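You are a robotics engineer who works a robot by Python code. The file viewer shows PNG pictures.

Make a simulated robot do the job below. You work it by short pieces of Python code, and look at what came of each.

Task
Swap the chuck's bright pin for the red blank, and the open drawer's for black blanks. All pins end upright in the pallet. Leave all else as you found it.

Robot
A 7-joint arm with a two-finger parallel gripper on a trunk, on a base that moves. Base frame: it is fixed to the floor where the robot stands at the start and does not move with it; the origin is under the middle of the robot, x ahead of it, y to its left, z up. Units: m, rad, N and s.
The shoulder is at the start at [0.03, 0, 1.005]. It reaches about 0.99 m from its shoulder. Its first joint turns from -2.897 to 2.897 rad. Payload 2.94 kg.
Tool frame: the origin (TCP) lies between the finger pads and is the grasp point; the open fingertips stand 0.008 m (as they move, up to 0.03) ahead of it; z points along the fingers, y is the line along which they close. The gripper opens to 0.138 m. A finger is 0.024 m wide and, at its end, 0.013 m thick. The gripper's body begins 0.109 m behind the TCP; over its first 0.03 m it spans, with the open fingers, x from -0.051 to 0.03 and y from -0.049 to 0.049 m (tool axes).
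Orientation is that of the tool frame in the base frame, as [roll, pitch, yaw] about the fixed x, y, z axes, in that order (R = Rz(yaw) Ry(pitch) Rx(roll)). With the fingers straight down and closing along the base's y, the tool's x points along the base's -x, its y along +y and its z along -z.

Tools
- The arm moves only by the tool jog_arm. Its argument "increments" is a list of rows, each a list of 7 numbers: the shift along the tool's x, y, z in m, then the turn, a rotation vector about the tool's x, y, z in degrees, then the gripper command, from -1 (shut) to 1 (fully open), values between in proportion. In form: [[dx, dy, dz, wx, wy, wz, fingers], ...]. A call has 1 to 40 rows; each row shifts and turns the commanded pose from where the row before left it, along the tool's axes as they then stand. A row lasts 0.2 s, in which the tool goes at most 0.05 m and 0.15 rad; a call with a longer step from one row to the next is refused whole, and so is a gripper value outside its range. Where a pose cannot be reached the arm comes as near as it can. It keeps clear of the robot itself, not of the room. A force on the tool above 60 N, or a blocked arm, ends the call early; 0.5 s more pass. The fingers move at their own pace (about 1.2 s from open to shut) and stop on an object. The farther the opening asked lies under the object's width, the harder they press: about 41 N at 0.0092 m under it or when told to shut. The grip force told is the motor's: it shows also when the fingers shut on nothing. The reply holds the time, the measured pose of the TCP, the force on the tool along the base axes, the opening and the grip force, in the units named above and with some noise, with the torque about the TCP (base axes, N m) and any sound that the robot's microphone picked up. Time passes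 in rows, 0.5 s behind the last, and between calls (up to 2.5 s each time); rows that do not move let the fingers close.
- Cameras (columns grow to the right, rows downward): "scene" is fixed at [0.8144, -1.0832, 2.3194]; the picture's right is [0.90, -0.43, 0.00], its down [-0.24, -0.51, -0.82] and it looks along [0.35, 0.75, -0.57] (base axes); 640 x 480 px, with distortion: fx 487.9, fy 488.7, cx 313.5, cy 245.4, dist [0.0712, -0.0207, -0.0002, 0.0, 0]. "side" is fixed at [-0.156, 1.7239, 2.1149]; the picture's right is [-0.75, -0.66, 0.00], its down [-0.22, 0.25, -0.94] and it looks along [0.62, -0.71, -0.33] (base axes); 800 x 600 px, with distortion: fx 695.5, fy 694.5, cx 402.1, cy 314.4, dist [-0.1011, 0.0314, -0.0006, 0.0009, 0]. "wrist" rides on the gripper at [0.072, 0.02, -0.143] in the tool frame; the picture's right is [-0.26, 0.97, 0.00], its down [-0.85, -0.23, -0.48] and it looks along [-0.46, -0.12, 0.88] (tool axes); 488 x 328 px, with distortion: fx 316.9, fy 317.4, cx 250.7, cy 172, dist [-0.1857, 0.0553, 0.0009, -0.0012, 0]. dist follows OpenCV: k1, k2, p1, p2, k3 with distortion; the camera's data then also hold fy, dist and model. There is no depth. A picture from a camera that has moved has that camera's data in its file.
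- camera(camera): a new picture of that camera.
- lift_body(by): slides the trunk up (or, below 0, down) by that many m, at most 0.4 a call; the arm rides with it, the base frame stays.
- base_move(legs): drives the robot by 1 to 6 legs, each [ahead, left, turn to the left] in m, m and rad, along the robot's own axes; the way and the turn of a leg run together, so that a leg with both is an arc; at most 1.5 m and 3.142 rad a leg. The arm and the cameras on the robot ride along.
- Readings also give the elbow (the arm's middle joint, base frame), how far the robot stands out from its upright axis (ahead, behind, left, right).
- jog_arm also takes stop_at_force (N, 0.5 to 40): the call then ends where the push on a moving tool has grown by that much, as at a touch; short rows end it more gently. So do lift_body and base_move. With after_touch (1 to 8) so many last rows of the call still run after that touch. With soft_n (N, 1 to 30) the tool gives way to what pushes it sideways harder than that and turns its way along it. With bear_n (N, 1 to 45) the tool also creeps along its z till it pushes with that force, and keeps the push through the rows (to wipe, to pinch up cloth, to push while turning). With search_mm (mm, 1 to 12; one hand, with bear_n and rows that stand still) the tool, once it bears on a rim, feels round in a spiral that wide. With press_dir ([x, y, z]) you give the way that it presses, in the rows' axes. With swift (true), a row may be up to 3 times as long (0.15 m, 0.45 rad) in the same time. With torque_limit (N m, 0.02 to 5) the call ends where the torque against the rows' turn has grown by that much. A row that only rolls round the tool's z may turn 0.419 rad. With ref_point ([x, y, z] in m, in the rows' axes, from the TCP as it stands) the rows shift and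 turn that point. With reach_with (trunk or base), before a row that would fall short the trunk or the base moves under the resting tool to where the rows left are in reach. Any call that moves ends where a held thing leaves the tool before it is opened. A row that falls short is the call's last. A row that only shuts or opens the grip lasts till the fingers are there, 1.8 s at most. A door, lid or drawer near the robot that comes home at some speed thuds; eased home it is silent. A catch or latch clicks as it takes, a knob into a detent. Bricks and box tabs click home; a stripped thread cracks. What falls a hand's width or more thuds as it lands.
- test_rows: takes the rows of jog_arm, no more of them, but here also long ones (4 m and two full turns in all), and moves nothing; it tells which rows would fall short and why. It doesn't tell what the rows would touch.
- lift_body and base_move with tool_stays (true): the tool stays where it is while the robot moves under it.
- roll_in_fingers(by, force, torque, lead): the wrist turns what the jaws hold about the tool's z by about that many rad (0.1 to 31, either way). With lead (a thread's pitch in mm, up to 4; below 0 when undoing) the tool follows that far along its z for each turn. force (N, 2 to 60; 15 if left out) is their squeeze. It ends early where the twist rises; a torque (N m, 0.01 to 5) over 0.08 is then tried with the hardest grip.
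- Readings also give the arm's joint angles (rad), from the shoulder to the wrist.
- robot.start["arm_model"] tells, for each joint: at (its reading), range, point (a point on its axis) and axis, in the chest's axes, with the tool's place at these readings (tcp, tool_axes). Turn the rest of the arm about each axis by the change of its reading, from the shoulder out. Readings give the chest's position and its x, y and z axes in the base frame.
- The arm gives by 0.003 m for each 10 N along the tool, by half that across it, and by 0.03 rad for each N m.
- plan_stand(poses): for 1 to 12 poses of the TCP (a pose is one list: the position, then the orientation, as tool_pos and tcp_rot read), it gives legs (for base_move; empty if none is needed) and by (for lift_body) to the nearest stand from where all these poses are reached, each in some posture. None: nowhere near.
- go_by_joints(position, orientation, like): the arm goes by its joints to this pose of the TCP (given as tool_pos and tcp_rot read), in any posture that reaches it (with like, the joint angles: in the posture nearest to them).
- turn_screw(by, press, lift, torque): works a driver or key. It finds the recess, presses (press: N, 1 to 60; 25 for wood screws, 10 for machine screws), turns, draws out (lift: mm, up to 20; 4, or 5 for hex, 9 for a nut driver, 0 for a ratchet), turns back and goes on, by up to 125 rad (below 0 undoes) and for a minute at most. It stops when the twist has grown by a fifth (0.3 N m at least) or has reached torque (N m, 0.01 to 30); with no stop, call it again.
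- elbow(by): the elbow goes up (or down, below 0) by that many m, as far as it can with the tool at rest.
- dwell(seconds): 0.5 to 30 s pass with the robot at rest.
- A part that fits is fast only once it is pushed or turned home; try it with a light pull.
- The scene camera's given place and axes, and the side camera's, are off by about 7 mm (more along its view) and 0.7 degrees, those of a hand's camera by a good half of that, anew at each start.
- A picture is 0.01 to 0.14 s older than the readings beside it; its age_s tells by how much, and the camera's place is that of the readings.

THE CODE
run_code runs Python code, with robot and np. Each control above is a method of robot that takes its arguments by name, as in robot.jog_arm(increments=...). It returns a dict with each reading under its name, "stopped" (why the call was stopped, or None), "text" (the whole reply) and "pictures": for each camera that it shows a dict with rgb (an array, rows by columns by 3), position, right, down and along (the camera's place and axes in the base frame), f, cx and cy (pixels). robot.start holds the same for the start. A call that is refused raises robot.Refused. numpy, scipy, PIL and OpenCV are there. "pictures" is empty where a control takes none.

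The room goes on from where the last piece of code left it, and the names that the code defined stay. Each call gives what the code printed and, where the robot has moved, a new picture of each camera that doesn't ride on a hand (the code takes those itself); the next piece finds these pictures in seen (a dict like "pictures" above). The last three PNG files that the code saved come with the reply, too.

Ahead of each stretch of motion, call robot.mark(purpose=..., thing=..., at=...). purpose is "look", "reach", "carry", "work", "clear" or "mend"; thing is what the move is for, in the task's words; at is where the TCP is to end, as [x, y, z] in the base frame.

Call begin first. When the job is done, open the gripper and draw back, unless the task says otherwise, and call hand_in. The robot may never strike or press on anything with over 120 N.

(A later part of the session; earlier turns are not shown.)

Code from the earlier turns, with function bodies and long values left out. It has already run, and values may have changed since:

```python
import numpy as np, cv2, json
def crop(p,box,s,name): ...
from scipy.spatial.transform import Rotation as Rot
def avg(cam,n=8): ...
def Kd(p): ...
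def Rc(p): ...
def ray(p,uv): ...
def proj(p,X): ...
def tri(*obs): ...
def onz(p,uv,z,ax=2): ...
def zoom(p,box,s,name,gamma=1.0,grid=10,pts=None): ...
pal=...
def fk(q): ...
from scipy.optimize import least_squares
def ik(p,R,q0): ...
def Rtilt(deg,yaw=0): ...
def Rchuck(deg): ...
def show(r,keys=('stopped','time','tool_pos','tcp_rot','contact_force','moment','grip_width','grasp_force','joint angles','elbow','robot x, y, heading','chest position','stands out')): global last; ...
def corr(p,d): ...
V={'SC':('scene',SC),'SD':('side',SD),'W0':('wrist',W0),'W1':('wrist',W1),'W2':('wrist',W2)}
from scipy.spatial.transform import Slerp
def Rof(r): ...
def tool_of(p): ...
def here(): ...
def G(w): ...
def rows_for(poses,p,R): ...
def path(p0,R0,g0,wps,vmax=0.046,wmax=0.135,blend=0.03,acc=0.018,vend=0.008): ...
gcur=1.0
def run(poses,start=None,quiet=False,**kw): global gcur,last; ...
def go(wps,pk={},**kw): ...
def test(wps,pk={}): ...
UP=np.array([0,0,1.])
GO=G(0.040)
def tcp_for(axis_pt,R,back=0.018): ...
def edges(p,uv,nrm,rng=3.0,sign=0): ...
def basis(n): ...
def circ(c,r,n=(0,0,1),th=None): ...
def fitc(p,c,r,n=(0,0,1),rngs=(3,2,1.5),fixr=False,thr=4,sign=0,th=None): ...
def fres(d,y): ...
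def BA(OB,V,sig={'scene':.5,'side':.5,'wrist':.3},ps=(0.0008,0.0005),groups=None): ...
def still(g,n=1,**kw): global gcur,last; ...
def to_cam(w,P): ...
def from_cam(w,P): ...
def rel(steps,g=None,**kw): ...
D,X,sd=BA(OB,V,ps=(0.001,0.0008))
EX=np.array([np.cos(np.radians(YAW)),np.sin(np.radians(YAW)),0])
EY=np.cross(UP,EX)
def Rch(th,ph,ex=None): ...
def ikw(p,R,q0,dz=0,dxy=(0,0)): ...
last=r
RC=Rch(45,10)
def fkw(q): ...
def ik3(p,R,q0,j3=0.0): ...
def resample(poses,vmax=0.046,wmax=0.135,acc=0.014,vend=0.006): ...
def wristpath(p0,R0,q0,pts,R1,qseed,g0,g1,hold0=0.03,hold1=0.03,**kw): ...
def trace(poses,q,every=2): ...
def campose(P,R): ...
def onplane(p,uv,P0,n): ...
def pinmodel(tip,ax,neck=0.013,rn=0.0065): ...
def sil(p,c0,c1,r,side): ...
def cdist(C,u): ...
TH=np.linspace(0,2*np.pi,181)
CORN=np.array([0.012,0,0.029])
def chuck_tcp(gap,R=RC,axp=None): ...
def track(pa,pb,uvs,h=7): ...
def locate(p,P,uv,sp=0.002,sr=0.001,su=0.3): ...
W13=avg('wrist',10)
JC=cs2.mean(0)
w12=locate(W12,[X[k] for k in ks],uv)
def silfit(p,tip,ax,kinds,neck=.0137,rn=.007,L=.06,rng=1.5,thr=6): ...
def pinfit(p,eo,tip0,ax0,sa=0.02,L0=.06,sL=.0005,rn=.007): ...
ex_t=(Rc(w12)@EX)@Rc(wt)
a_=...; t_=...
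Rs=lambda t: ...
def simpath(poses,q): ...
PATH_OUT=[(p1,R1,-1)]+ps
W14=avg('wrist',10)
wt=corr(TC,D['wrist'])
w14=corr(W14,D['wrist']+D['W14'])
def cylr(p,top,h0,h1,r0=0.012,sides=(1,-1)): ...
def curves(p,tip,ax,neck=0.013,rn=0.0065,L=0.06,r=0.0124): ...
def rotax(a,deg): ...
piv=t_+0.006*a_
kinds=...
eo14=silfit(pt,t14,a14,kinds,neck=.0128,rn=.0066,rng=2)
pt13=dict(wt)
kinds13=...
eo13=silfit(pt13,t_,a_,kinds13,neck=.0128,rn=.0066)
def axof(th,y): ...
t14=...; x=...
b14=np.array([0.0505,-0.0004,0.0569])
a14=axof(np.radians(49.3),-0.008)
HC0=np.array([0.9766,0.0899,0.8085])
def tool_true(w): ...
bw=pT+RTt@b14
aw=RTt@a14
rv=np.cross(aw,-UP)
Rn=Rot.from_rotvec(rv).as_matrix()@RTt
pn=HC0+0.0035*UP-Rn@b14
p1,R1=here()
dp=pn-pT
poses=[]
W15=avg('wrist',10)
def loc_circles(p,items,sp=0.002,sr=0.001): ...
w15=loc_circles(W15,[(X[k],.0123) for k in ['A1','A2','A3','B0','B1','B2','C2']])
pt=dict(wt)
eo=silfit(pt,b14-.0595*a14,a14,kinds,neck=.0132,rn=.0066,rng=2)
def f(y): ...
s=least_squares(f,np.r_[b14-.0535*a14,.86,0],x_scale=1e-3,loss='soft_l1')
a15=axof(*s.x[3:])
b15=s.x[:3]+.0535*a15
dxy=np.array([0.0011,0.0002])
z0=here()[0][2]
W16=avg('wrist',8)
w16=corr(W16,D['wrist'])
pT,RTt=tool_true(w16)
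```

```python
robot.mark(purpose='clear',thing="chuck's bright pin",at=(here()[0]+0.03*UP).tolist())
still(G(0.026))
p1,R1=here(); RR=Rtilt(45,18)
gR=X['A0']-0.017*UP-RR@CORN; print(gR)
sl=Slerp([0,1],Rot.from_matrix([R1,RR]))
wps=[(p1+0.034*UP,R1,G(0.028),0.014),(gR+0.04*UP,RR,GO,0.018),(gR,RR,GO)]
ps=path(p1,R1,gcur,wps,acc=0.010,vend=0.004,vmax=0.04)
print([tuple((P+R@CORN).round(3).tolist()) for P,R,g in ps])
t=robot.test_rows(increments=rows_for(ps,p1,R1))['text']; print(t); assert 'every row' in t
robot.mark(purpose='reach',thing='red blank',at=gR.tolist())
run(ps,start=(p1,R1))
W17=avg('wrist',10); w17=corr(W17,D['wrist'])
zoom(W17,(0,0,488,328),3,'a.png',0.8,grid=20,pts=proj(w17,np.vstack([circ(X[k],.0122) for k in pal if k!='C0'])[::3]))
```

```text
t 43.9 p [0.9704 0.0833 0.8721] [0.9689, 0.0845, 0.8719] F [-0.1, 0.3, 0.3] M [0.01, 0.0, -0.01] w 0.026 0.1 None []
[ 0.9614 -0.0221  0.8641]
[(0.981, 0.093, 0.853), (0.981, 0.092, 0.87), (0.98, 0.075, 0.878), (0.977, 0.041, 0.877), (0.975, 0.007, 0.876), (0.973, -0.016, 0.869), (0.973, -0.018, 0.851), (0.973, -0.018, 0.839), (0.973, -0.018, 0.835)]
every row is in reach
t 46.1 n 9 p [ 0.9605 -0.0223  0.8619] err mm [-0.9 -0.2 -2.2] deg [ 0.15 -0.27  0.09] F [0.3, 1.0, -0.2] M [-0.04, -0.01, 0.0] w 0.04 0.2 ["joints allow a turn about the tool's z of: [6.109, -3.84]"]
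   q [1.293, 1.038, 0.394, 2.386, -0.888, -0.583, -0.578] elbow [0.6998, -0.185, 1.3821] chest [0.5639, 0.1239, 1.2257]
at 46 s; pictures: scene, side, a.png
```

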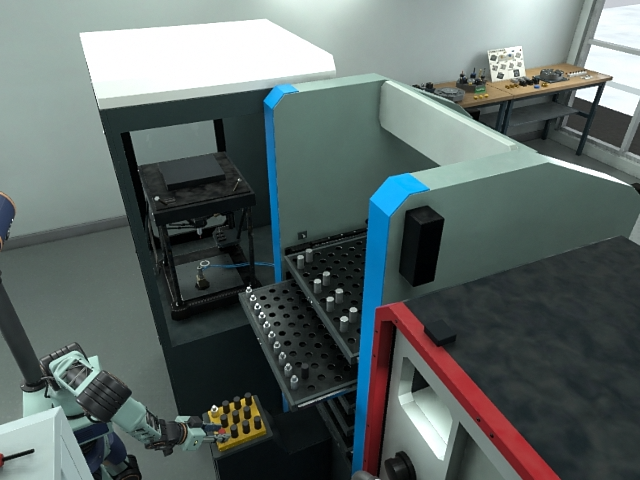

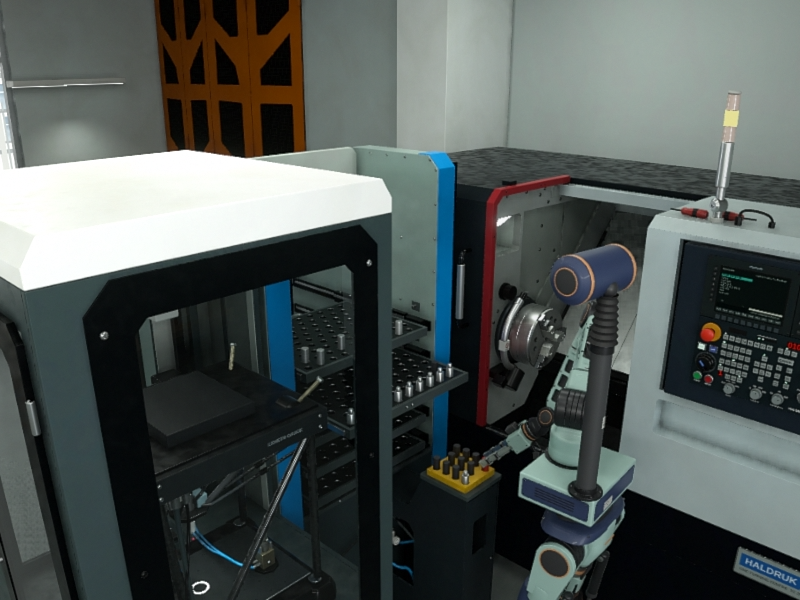

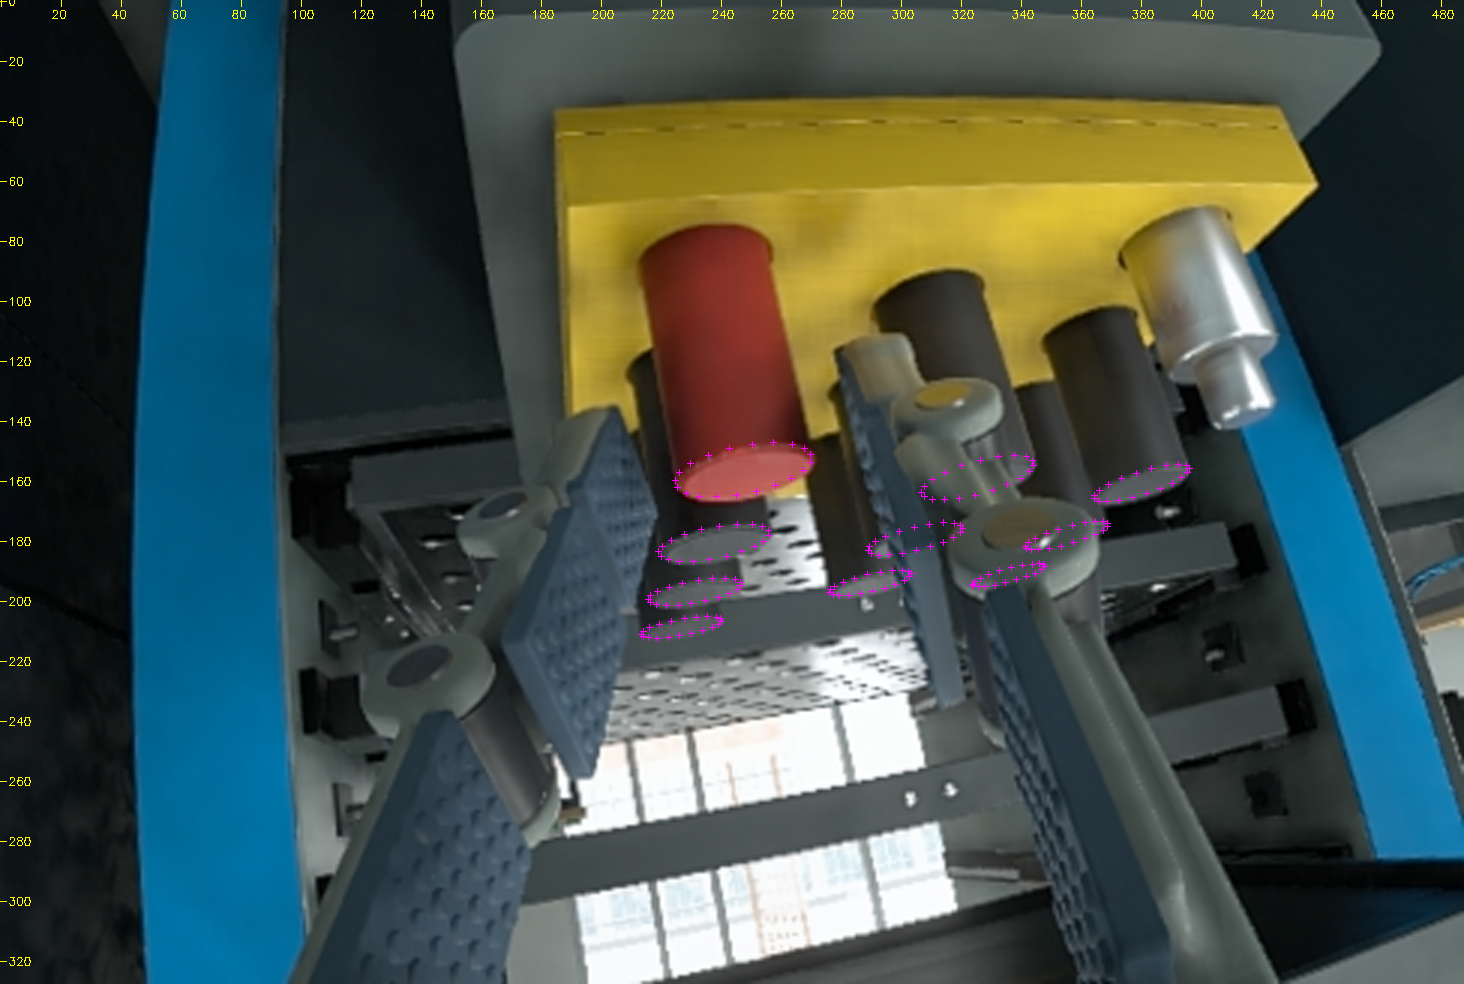

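```python
robot.mark(purpose='reach',thing='red blank',at=here()[0].tolist())
still(G(0.010))
W18=avg('wrist',10)
w=corr(W18,D['wrist']); c,r,md,n,e=fitc(w,X['A0']+[0,0,0.0005],0.0122,rngs=(2,1.2)); print(c,r,md,n)
c1,r,md,n,e=fitc(w,X['C1']+[0,0,0.0005],0.0122,rngs=(2,1.2)); print(c1,r,md,n)
w18=locate(W18,np.array([X['A0'],X['C1'],X['k0'],X['k1']]),np.array([proj(w,c)[0],proj(w,c1)[0],(188.5,68.3),(438.5,61)]),sp=0.001,su=.5)
pT,RTt=tool_true(w18); topR=RTt.T@(X['A0']-pT); axR=RTt.T@-UP; print('top',topR,'axis',axR,'corner depth',(CORN-topR)@axR,'corner off',np.cross(CORN-topR,axR))
def bcurves(p,top,ax,r=.0124,L=.0595): return dict(top=circ(top,r-.0008,ax,TH),rear=circ(top+(L-.001)*ax,r,ax,TH),bL=sil(p,top,top+L*ax,r,1),bR=sil(p,top,top+L*ax,r,-1))
zoom(W18,(180,40,310,190),7,'a.png',0.8,pts=np.vstack([proj(wt,v[::6]) for v in bcurves(wt,topR,axR).values()]))
# path to the chuck with the closing axis bearing no twist from gravity
def Rpar(psi,rho,phi):
    u=-np.array([np.cos(np.radians(psi)),np.sin(np.radians(psi)),0]); hz=np.cross(UP,u)
    a=-np.cos(np.radians(rho))*UP-np.sin(np.radians(rho))*hz
    Rf=Rot.from_rotvec(a*np.radians(phi)).as_matrix(); u=Rf@u; z=(a-u)/2**.5; x=(a+u)/2**.5; return np.c_[x,np.cross(z,x),z]
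print(np.abs(Rpar(18,0,0)-RR).max(),np.abs(Rpar(-92,90,10)-RC).max())
print('twist share on the way out',[round(float(np.cross(R@a_,-UP)@R[:,1]),2) for P,R,g in PATH_OUT[::2]])
```

```text
t 46.8 p [ 0.9591 -0.0212  0.8627] [0.9617, -0.0207, 0.8625] F [-0.9, -1.0, -1.4] M [0.02, 0.02, -0.04] w 0.0247 41.0 None []
[ 0.9743 -0.0162  0.8526] 0.01280045729315501 0.34255699935261064 35
[1.02   0.0906 0.8526] 0.012667496677986381 0.24055745296058856 48
locate [-0.   0.1  0.  -1.4 -0.7  0.4] res 0.28 1.07
top [-0.0031 -0.0003  0.0166] axis [0.7105 0.0007 0.7037] corner depth 0.01943939454123697 corner off [ 0.0002 -0.0018 -0.0002]
2.220446049250313e-16 1.1102230246251565e-16
twist share on the way out [-0.17, -0.14, -0.04, 0.06, 0.13, 0.17, 0.16, 0.12, 0.05, -0.0, -0.0, -0.0, -0.0, -0.0, -0.0, -0.0]
at 47 s; pictures: scene, side, a.png
```

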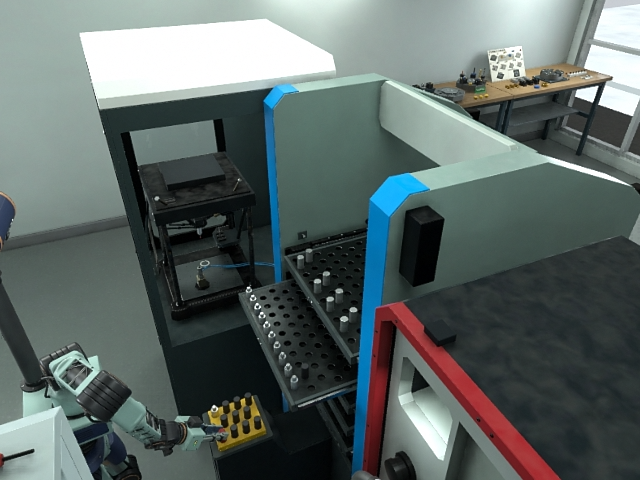

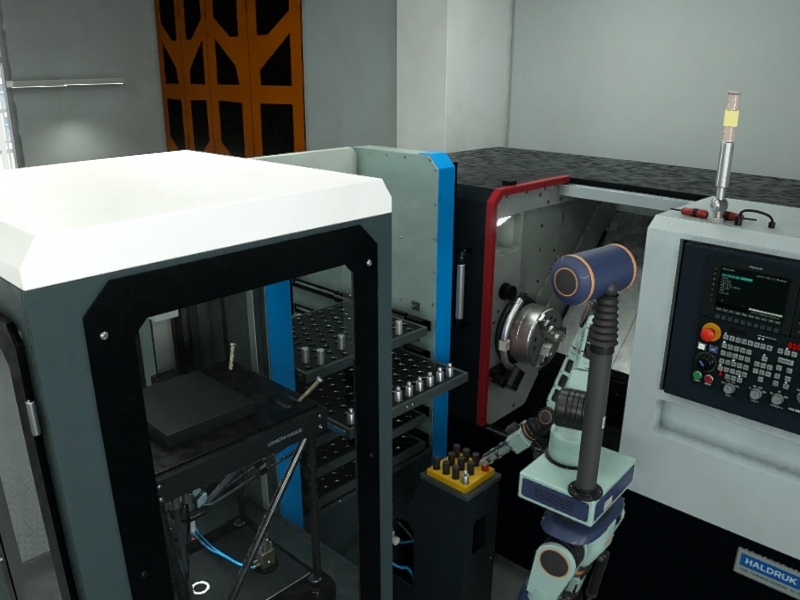

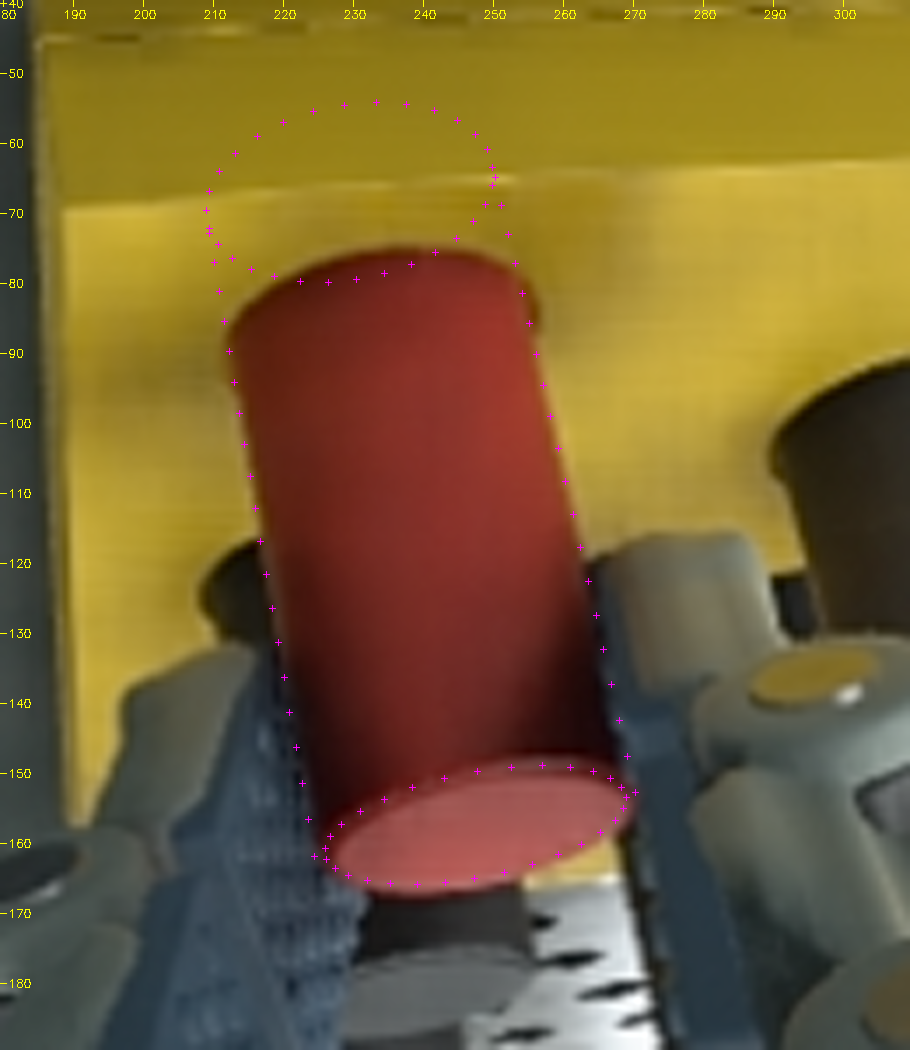

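```python
p1,R1=here(); q1=np.array(last['joint angles'])
RC0=Rpar(-92,90,0)
preR=JC-0.001*UP-0.0725*EX-RC0@topR; print(preR)
print('home reach',ikw(preR+0.052*EX,RC0,[1.55,1.77,1.45,.8,-.65,-.13,.7]))
def redpath(pw,rw):
    dense=path(p1,R1,-1,[(p1+0.06*UP,R1,-1,0.035),(np.array([1.01,-0.25,1.02]),R1,-1,0.1),(np.array([1.015,-0.5,1.05]),R1,-1,0.08),(preR+0.05*EY-0.003*EX,R1,-1,0.02),(preR,R1,-1)],vmax=.005,acc=.005,vend=.005)
    P=np.array([p1]+[a[0] for a in dense]); S=np.r_[0,np.cumsum(np.linalg.norm(np.diff(P,axis=0),axis=1))]; t=np.clip((S-0.035)/(S[-1]-0.035-0.07),0,1)
    psi=18-110*np.interp(t,pw,[0,1]); rho=90*np.interp(t,rw,[0,1])
    return resample([(p,Rpar(a,b,0),gcur) for p,a,b in zip(P,psi,rho)],acc=0.011,vend=0.005)
cands={}
for nm,(pw,rw) in dict(a=((0,1),(0,1)),b=((0,.8),(.2,1)),c=((0,.65),(.4,1))).items():
    cands[nm]=redpath(pw,rw); print(nm,end=' '); simpath(cands[nm],q1)
trace(cands['b'],q1)
```

```text
[ 1.017  -0.6608  1.0499]
home reach (array([ 1.55,  1.83,  1.53,  0.82, -1.17, -0.25,  1.02]), np.float64(0.0))
a n 25 end q [ 1.7   1.96  1.73  1.   -1.04 -0.14  0.64] max err 0.0 min edge 0.084 min elbow x 0.46 max j4 2.46 max step 0.18
b n 27 end q [ 1.65  1.63  1.09  1.   -1.01 -0.45  1.26] max err 0.0 min edge 0.081 min elbow x 0.56 max j4 2.51 max step 0.23
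c n 29 end q [ 1.59  1.54  0.9   1.   -0.93 -0.54  1.39] max err 0.0 min edge 0.087 min elbow x 0.58 max j4 2.54 max step 0.21
[ 0.959 -0.021  0.873] z [ 0.67  0.22 -0.71] [ 1.3   0.99  0.41  2.41 -0.89 -0.56 -0.56] 0.0 elb [ 0.7  -0.18  1.39] wr [ 0.78 -0.08  1.07] cam [ 0.81 -0.05  0.92]
[ 0.961 -0.028  0.918] z [ 0.69  0.16 -0.71] [ 1.33  0.84  0.47  2.5  -0.81 -0.56 -0.48] 0.0 elb [ 0.68 -0.15  1.44] wr [ 0.77 -0.07  1.11] cam [ 0.81 -0.04  0.97]
[ 0.973 -0.083  0.949] z [ 0.71 -0.02 -0.71] [ 1.32  0.72  0.49  2.5  -0.59 -0.58 -0.39] 0.0 elb [ 0.68 -0.12  1.47] wr [ 0.78 -0.08  1.14] cam [ 0.82 -0.06  1.  ]
[ 0.985 -0.137  0.972] z [ 0.7  -0.13 -0.7 ] [ 1.37  0.66  0.55  2.44 -0.48 -0.51 -0.23] 0.0 elb [ 0.66 -0.11  1.49] wr [ 0.8  -0.1   1.16] cam [ 0.84 -0.08  1.02]
[ 0.995 -0.184  0.991] z [ 0.71 -0.16 -0.69] [ 1.53  0.69  0.67  2.34 -0.48 -0.39 -0.03] 0.0 elb [ 0.63 -0.12  1.48] wr [ 0.8  -0.14  1.18] cam [ 0.86 -0.11  1.04]
[ 1.003 -0.232  1.008] z [ 0.73 -0.22 -0.65] [ 1.64  0.75  0.76  2.25 -0.43 -0.34  0.12] 0.0 elb [ 0.6  -0.14  1.47] wr [ 0.8  -0.17  1.18] cam [ 0.88 -0.14  1.06]
[ 1.008 -0.282  1.02 ] z [ 0.75 -0.29 -0.59] [ 1.7   0.82  0.81  2.17 -0.37 -0.36  0.23] 0.0 elb [ 0.59 -0.16  1.45] wr [ 0.81 -0.2   1.18] cam [ 0.9  -0.17  1.07]
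[ 1.012 -0.332  1.03 ] z [ 0.76 -0.39 -0.52] [ 1.73  0.89  0.83  2.1  -0.29 -0.43  0.33] 0.0 elb [ 0.58 -0.17  1.43] wr [ 0.81 -0.22  1.17] cam [ 0.92 -0.21  1.08]
[ 1.013 -0.384  1.036] z [ 0.74 -0.51 -0.44] [ 1.74  0.98  0.84  2.03 -0.21 -0.55  0.41] 0.0 elb [ 0.57 -0.19  1.4 ] wr [ 0.81 -0.24  1.15] cam [ 0.94 -0.25  1.08]
[ 1.014 -0.435  1.042] z [ 0.69 -0.64 -0.34] [ 1.72  1.07  0.85  1.94 -0.12 -0.7   0.47] 0.0 elb [ 0.58 -0.2   1.38] wr [ 0.82 -0.26  1.13] cam [ 0.96 -0.29  1.08]
[ 1.015 -0.497  1.048] z [ 0.65 -0.73 -0.21] [ 1.73  1.24  0.9   1.77 -0.21 -0.77  0.58] 0.0 elb [ 0.57 -0.22  1.32] wr [ 0.84 -0.3   1.1 ] cam [ 0.98 -0.34  1.08]
[ 1.015 -0.578  1.05 ] z [ 0.68 -0.73 -0.03] [ 1.76  1.5   1.02  1.43 -0.63 -0.65  0.89] 0.0 elb [ 0.56 -0.23  1.23] wr [ 0.83 -0.38  1.06] cam [ 0.97 -0.42  1.07]
[ 1.016 -0.64   1.05 ] z [ 0.68 -0.73 -0.  ] [ 1.69  1.6   1.08  1.12 -0.89 -0.5   1.14] 0.0 elb [ 0.59 -0.24  1.2 ] wr [ 0.83 -0.44  1.05] cam [ 0.97 -0.49  1.07]
[ 1.017 -0.661  1.05 ] z [ 0.68 -0.73 -0.  ] [ 1.65  1.63  1.09  1.   -1.01 -0.45  1.26] 0.0 elb [ 0.6  -0.23  1.19] wr [ 0.83 -0.46  1.05] cam [ 0.97 -0.51  1.07]
at 47 s; pictures: none, as the robot has not moved
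```

```python
ps=cands['b']; PATH_IN=[(p1,R1,gcur)]+ps
t=robot.test_rows(increments=rows_for(ps,p1,R1))['text']; print(t); assert 'every row' in t
robot.mark(purpose='carry',thing='red blank',at=(preR+0.05*EX).tolist())
run(ps,start=(p1,R1))
W19=avg('wrist',10); w=corr(W19,D['wrist'])
jk=[k for k in X if k[0]=='j']
zoom(W19,(0,0,488,328),3,'a.png',0.8,grid=20,pts=proj(w,[X[k] for k in jk]))
zoom(W19,(170,0,310,190),6,'b.png',0.8,pts=np.vstack([proj(wt,v[::6]) for v in bcurves(wt,topR,axR).values()]))
print({k:proj(w,X[k])[0].round(1).tolist() for k in jk})
```

```text
every row is in reach
t 52.9 n 27 p [ 1.0185 -0.6595  1.0494] err mm [ 1.5  1.3 -0.6] deg [-0.3   0.04  0.11] F [0.8, -0.3, -2.2] M [0.01, 0.07, 0.0] w 0.0247 41.6 ["joints allow a turn about the tool's z of: [3.142, -6.109]"]
   q [1.656, 1.655, 1.138, 0.991, -1.035, -0.435, 1.237] elbow [0.6007, -0.2315, 1.1825] chest [0.5649, 0.1249, 1.2289]
{'j0': [104.5, 23.4], 'j1': [175.4, 26.5], 'j2': [171.1, -19.8], 'j3': [106.0, -26.8], 'j4': [107.0, 65.9], 'j5': [43.8, 5.8], 'j6': [102.8, 7.4], 'j7': [-17.4, -18.7], 'j9': [345.7, -3.9], 'ja': [205.9, 43.3], 'jb': [22.3, 13.0], 'jh0': [139.6, 45.6], 'jh1': [303.1, -1.6], 'jh2': [246.2, 96.0], 'jr': [231.3, 110.4], 'js': [186.3, -19.4], 'ju': [256.1, 40.4], 'jw': [401.1, 27.7], 'jq': [312.7, 37.7], 'jv': [263.4, 75.2], 'jx': [269.4, 100.1], 'jy': [242.5, 64.1], 'jz': [169.1, 77.4]}
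at 53 s; pictures: scene, side, a.png, b.png
```

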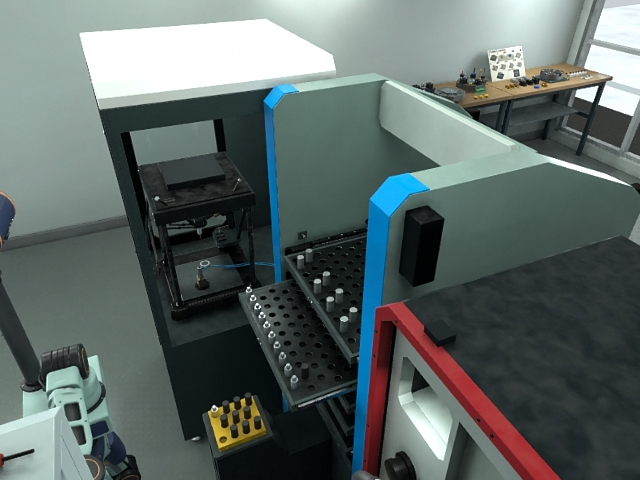

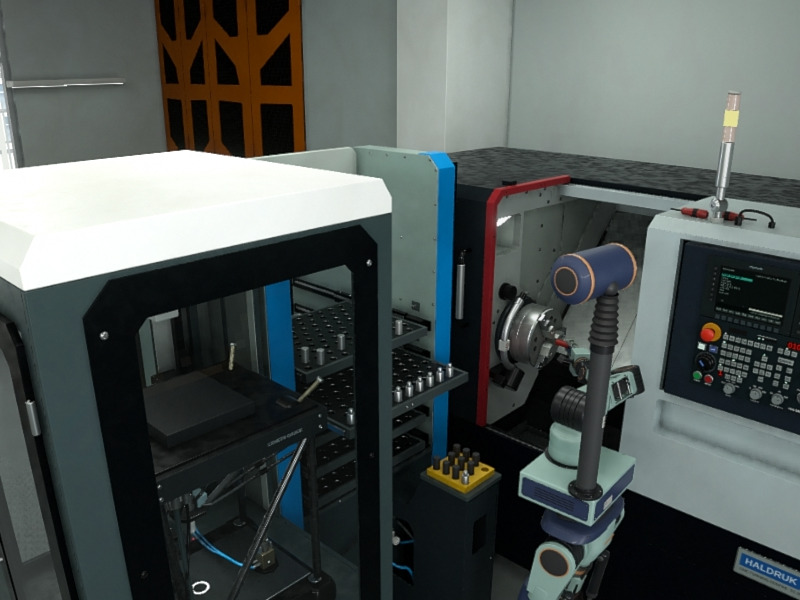

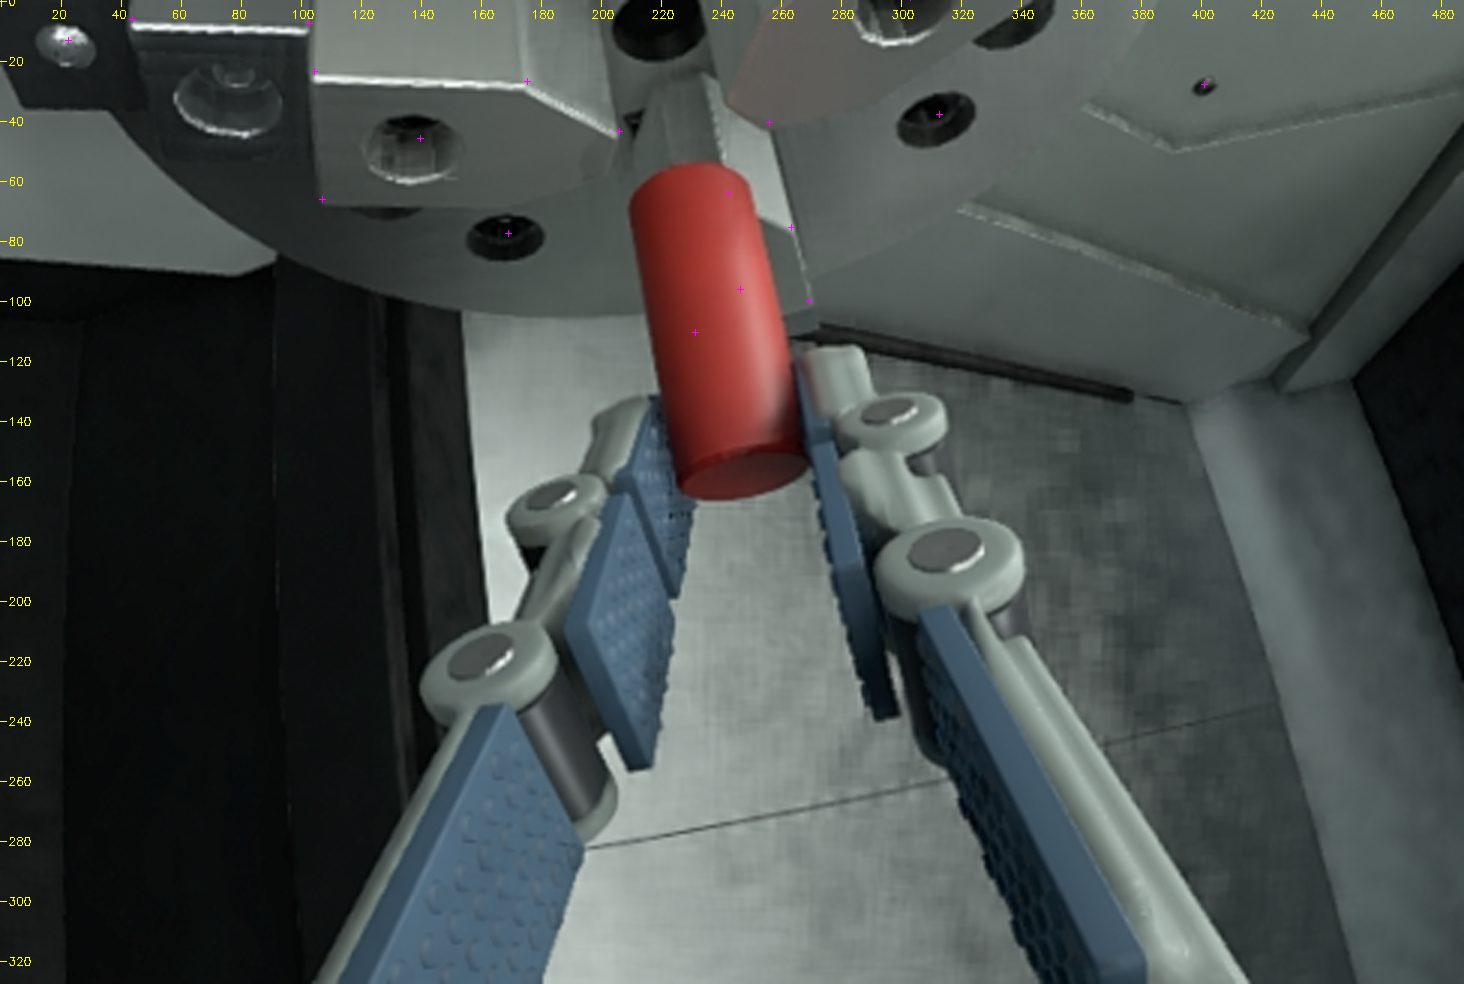

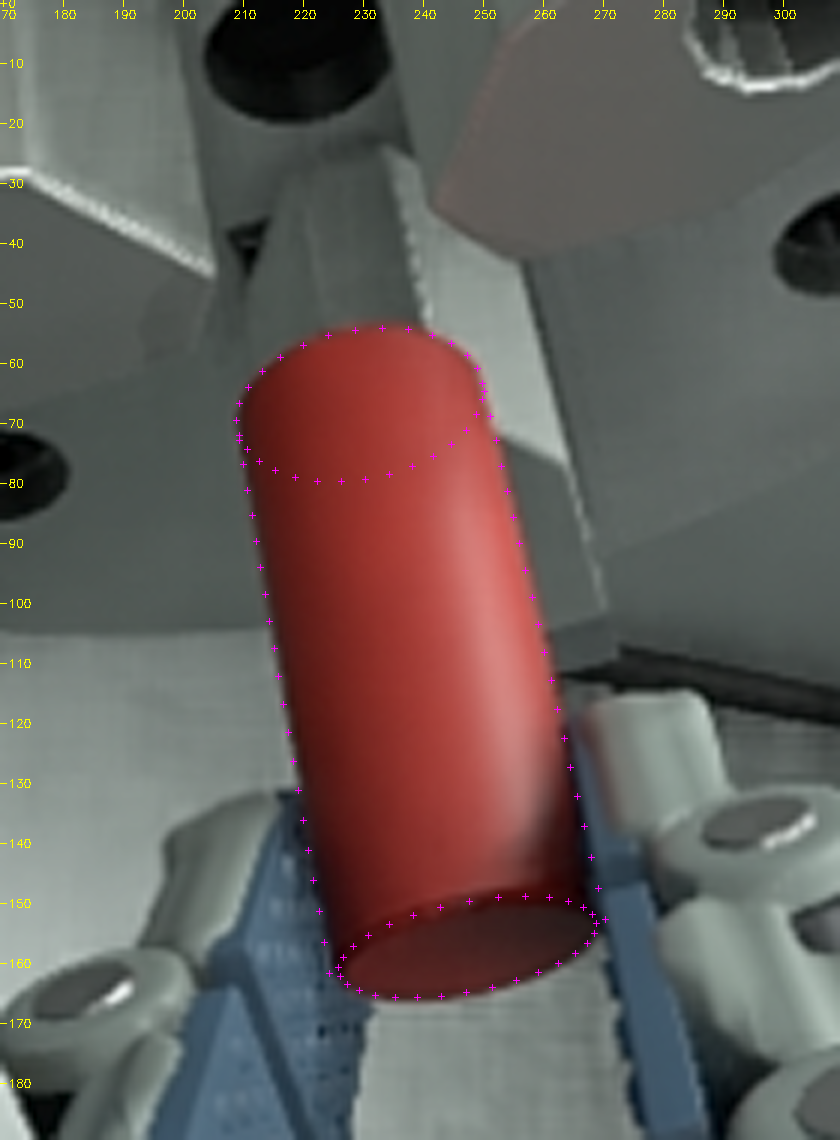

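```python
o=dict(j0=(103.5,25.5),j1=(174,28.3),j4=(106,68),j5=(43,8.7),j6=(102,10),ja=(205.3,45),jb=(21.3,14.7),jq=(311.5,39.5),jz=(168,78.7),jv=(263.3,77),jx=(270,101),jw=(400.5,28.3),ju=(255.5,43))
w19=locate(W19,np.array([X[k] for k in o]),np.array(list(o.values())),su=.6,sp=.0015)
pT,RTt=tool_true(w19); rear=pT+RTt@(topR+.0595*axR); ax=RTt@axR; d=rear-JC
print('rear axial,ey,z',d@EX,d@EY,d[2],'axis',ax@EY,ax[2])
lat=-(d@EY)*EY+(-0.0005-d[2])*UP; dep=0.037-d@EX
print(lat,dep)
assert np.linalg.norm(lat)<0.004
ss=list(np.arange(0.004,dep-0.004,0.005))+[dep-0.003,dep-0.0015,dep,dep+0.001,dep+0.002,dep+0.003,dep+0.004]
p1,R1=here()
robot.mark(purpose='carry',thing='red blank',at=(p1+lat+dep*EX).tolist())
rel([lat*min(1,(i+1)/2)+s*EX for i,s in enumerate(ss)],stop_at_force=5)
print('went',(here()[0]-p1)@EX)
W20=avg('wrist',10); w=corr(W20,D['wrist'])
zoom(W20,(0,0,488,328),3,'a.png',0.8,grid=20,pts=proj(w,[X[k] for k in jk]))
zoom(W20,(170,20,310,190),6,'b.png',0.8,pts=np.vstack([proj(wt,v[::6]) for v in bcurves(wt,topR,axR).values()]))
```

```text
locate [-0.1 -0.3 -0.1  0.4 -1.2 -0.1] res 0.34 1.16
rear axial,ey,z -0.01045999525122975 0.002068892052760507 -0.0007532674126744521 axis 0.006696025582299353 0.0002709708854351858
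[-0.0001 -0.0021  0.0003] 0.04745999525122975
t 56.4 n 15 p [ 1.0659 -0.6628  1.0511] err mm [-3.9  0.6  1.5] deg [0.02 0.11 0.03] F [0.2, 2.2, -2.2] M [0.06, 0.04, -0.03] w 0.0247 40.9 ["joints allow a turn about the tool's z of: [3.316, -6.109]", "stopped in row 15: the force on the tool changed by as much as was asked; the commanded pose now lies on the row's line, as far along as the tool got"]
went 0.047522552540022245
at 56 s; pictures: scene, side, a.png, b.png
```

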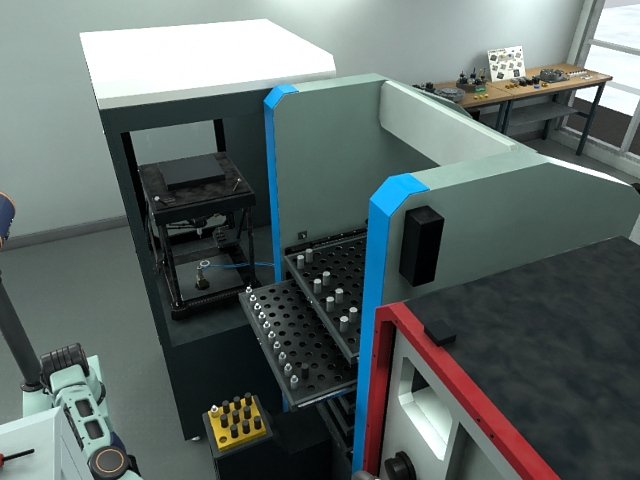

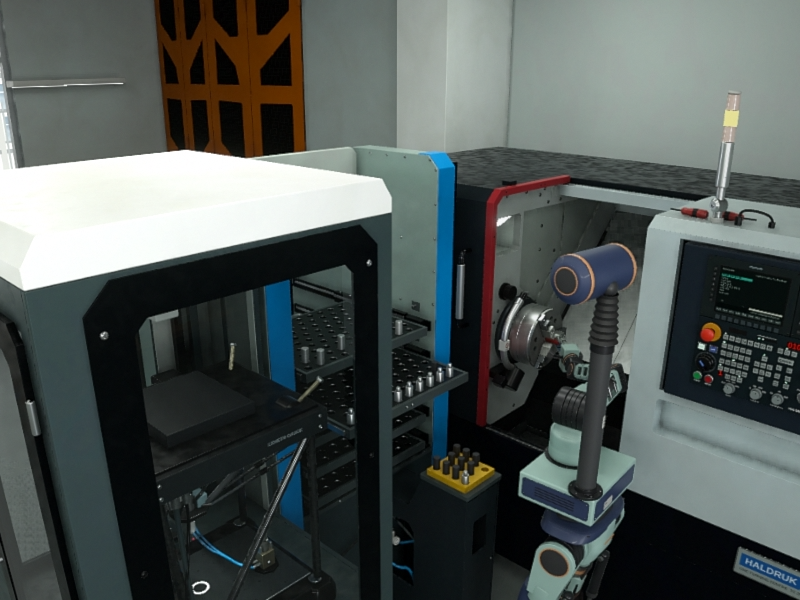

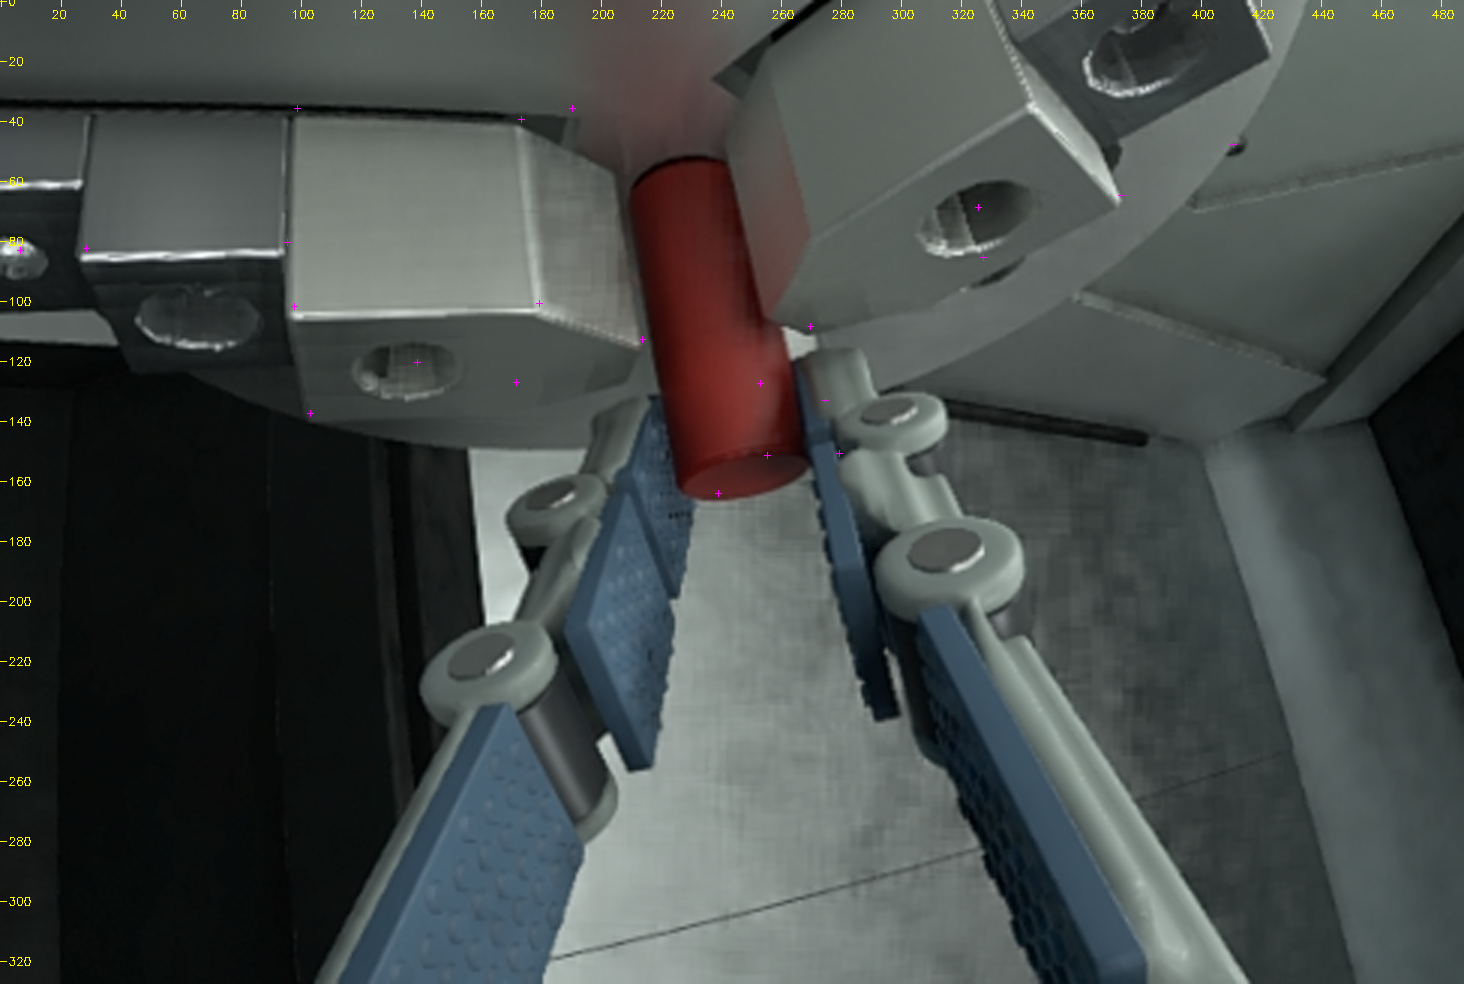

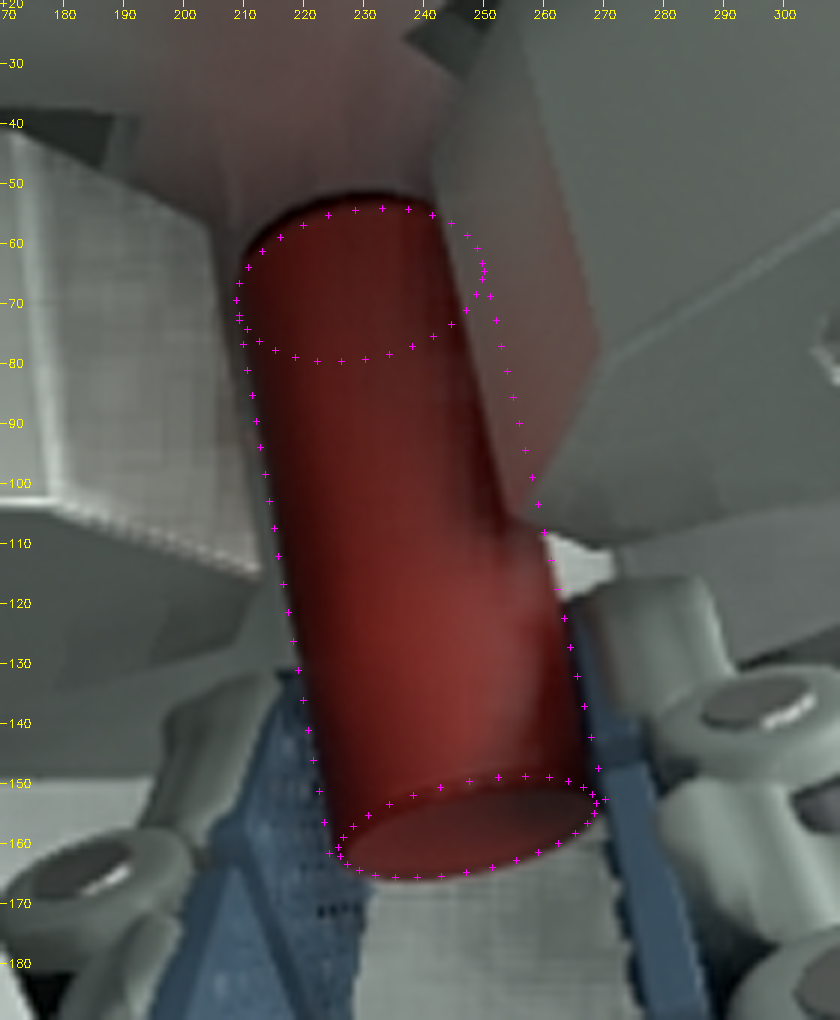

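```python
p1,R1=here()
robot.mark(purpose='carry',thing='red blank',at=(p1-0.0045*UP).tolist())
rel([-z*UP for z in (0.0015,0.003,0.004,0.005,0.006,0.007)],stop_at_force=3)
print('went',(here()[0]-p1))
W21=avg('wrist',10)
zoom(W21,(90,20,380,190),4,'b.png',0.8,pts=np.vstack([proj(wt,v[::6]) for v in bcurves(wt,topR,axR).values()]))
```

```text
t 58.4 n 6 p [ 1.0665 -0.6637  1.0461] err mm [ 0.6 -0.9  2. ] deg [-0.08 -0.33 -0.11] F [-0.4, 0.6, -0.4] M [-0.01, -0.11, -0.05] w 0.0247 40.6 ["joints allow a turn about the tool's z of: [2.618, -6.109]", "stopped in row 6: the force on the tool changed by as much as was asked; the commanded pose now lies on the row's line, as far along as the tool got"]
went [ 0.0006 -0.0008 -0.005 ]
at 58 s; pictures: scene, side, b.png
```

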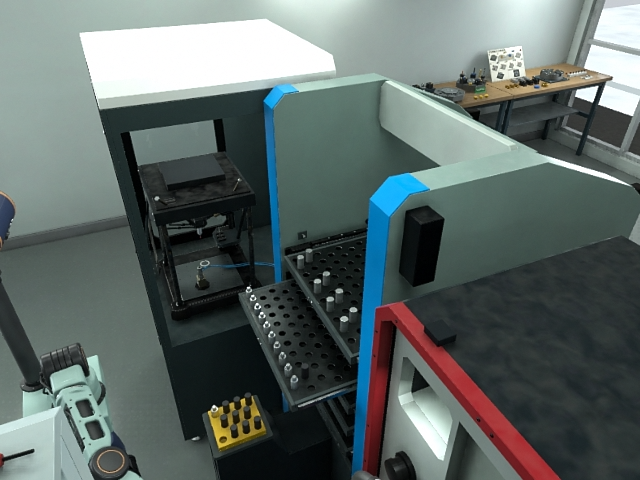

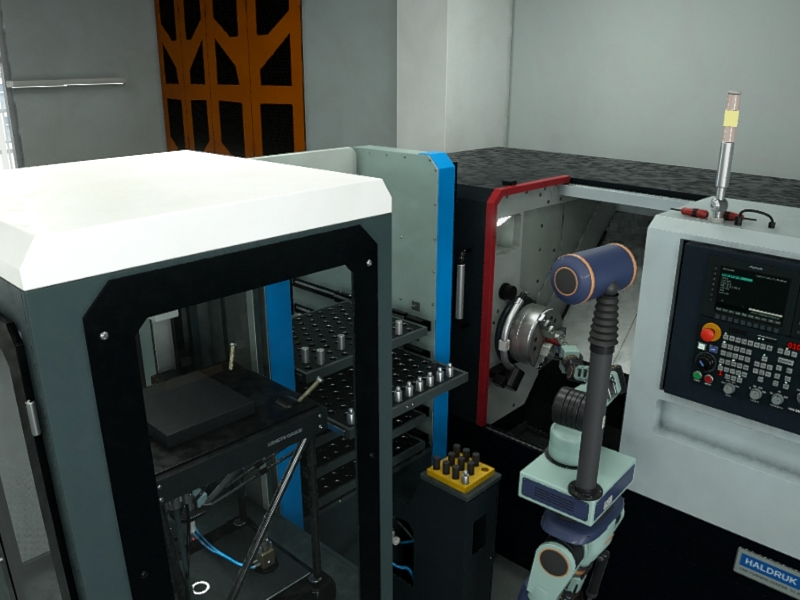

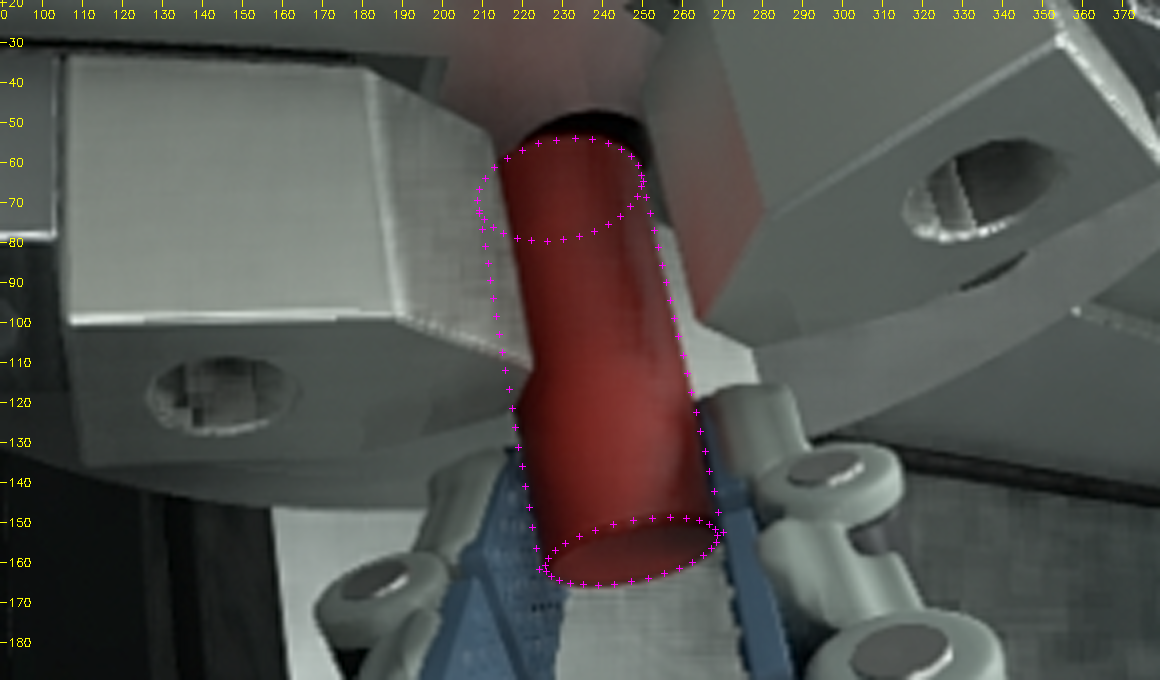

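```python
o20=dict(j0=(96.5,104.5),j1=(178.5,103),j2=(172.3,42),j3=(96.3,38),j4=(101.5,140),j5=(27,85.3),j6=(93.5,83.5),ja=(213,115.5),js=(189,38.3),jw=(411,48.7),ju=(269.3,111))
w20=locate(W20,np.array([X[k] for k in o20]),np.array(list(o20.values())),su=.6,sp=.0015)
uv=track(W20,W21,list(o20.values())); w21=locate(W21,np.array([X[k] for k in o20]),uv,su=.6,sp=.0015)
for w in (w20,w21):
    pT,RTt=tool_true(w); d=pT+RTt@topR-JC; ax=RTt@axR; print('top axial,ey,z',d@EX,d@EY,d[2],'axis',ax@EY,ax[2],'corner',(pT+RTt@CORN-JC)@EX)
```

```text
locate [-0.3  0.1  0.1  0.4 -1.5  0.5] res 0.29 0.92
locate [-0.2  0.4  0.2  0.3  0.1 -0.6] res 0.68 2.97
top axial,ey,z -0.021945253800772148 -0.0005085888023613287 0.0008787472562112875 axis 0.007490839790197658 -0.0018977088263739082 corner -0.0025193463403593566
top axial,ey,z -0.023131945520179505 -0.0006527760818772071 -0.004442681598647802 axis 0.005479898032285453 0.0037399407420494234 corner -0.0037036496486006526
at 58 s; pictures: none, as the robot has not moved
```

```python
p1,R1=here()
back=p1-0.04*EX+0.06*EY+0.004*UP
robot.mark(purpose='clear',thing='red blank',at=back.tolist())
ps=[(p1,R1,GO)]+path(p1,R1,GO,[(p1-0.022*EX+0.018*EY,R1,GO,0.02),(back,R1,GO)],acc=0.011,vend=0.008)
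run(ps,start=(p1,R1))
W22=avg('wrist',10); w=corr(W22,D['wrist'])
tp=JC-0.0231*EX-0.0044*UP
zoom(W22,(90,0,380,190),4,'b.png',0.8,pts=np.vstack([proj(w,v[::6]) for v in bcurves(w,tp,EX).values()]+[proj(w,[X[k] for k in ('j0','j1','j4','ja','ju')])]))
```

```text
t 60.7 n 6 p [ 1.0292 -0.6004  1.0502] err mm [0.5 1.9 0.1] deg [0.17 0.37 0.09] F [0.5, -0.4, -0.4] M [-0.04, 0.02, 0.0] w 0.0395 0.1 ["joints allow a turn about the tool's z of: [2.967, -6.109]"]
   q [1.717, 1.583, 1.075, 1.281, -0.735, -0.592, 0.962] elbow [0.5779, -0.2366, 1.2096] chest [0.5647, 0.1252, 1.229]
at 61 s; pictures: scene, side, b.png
```

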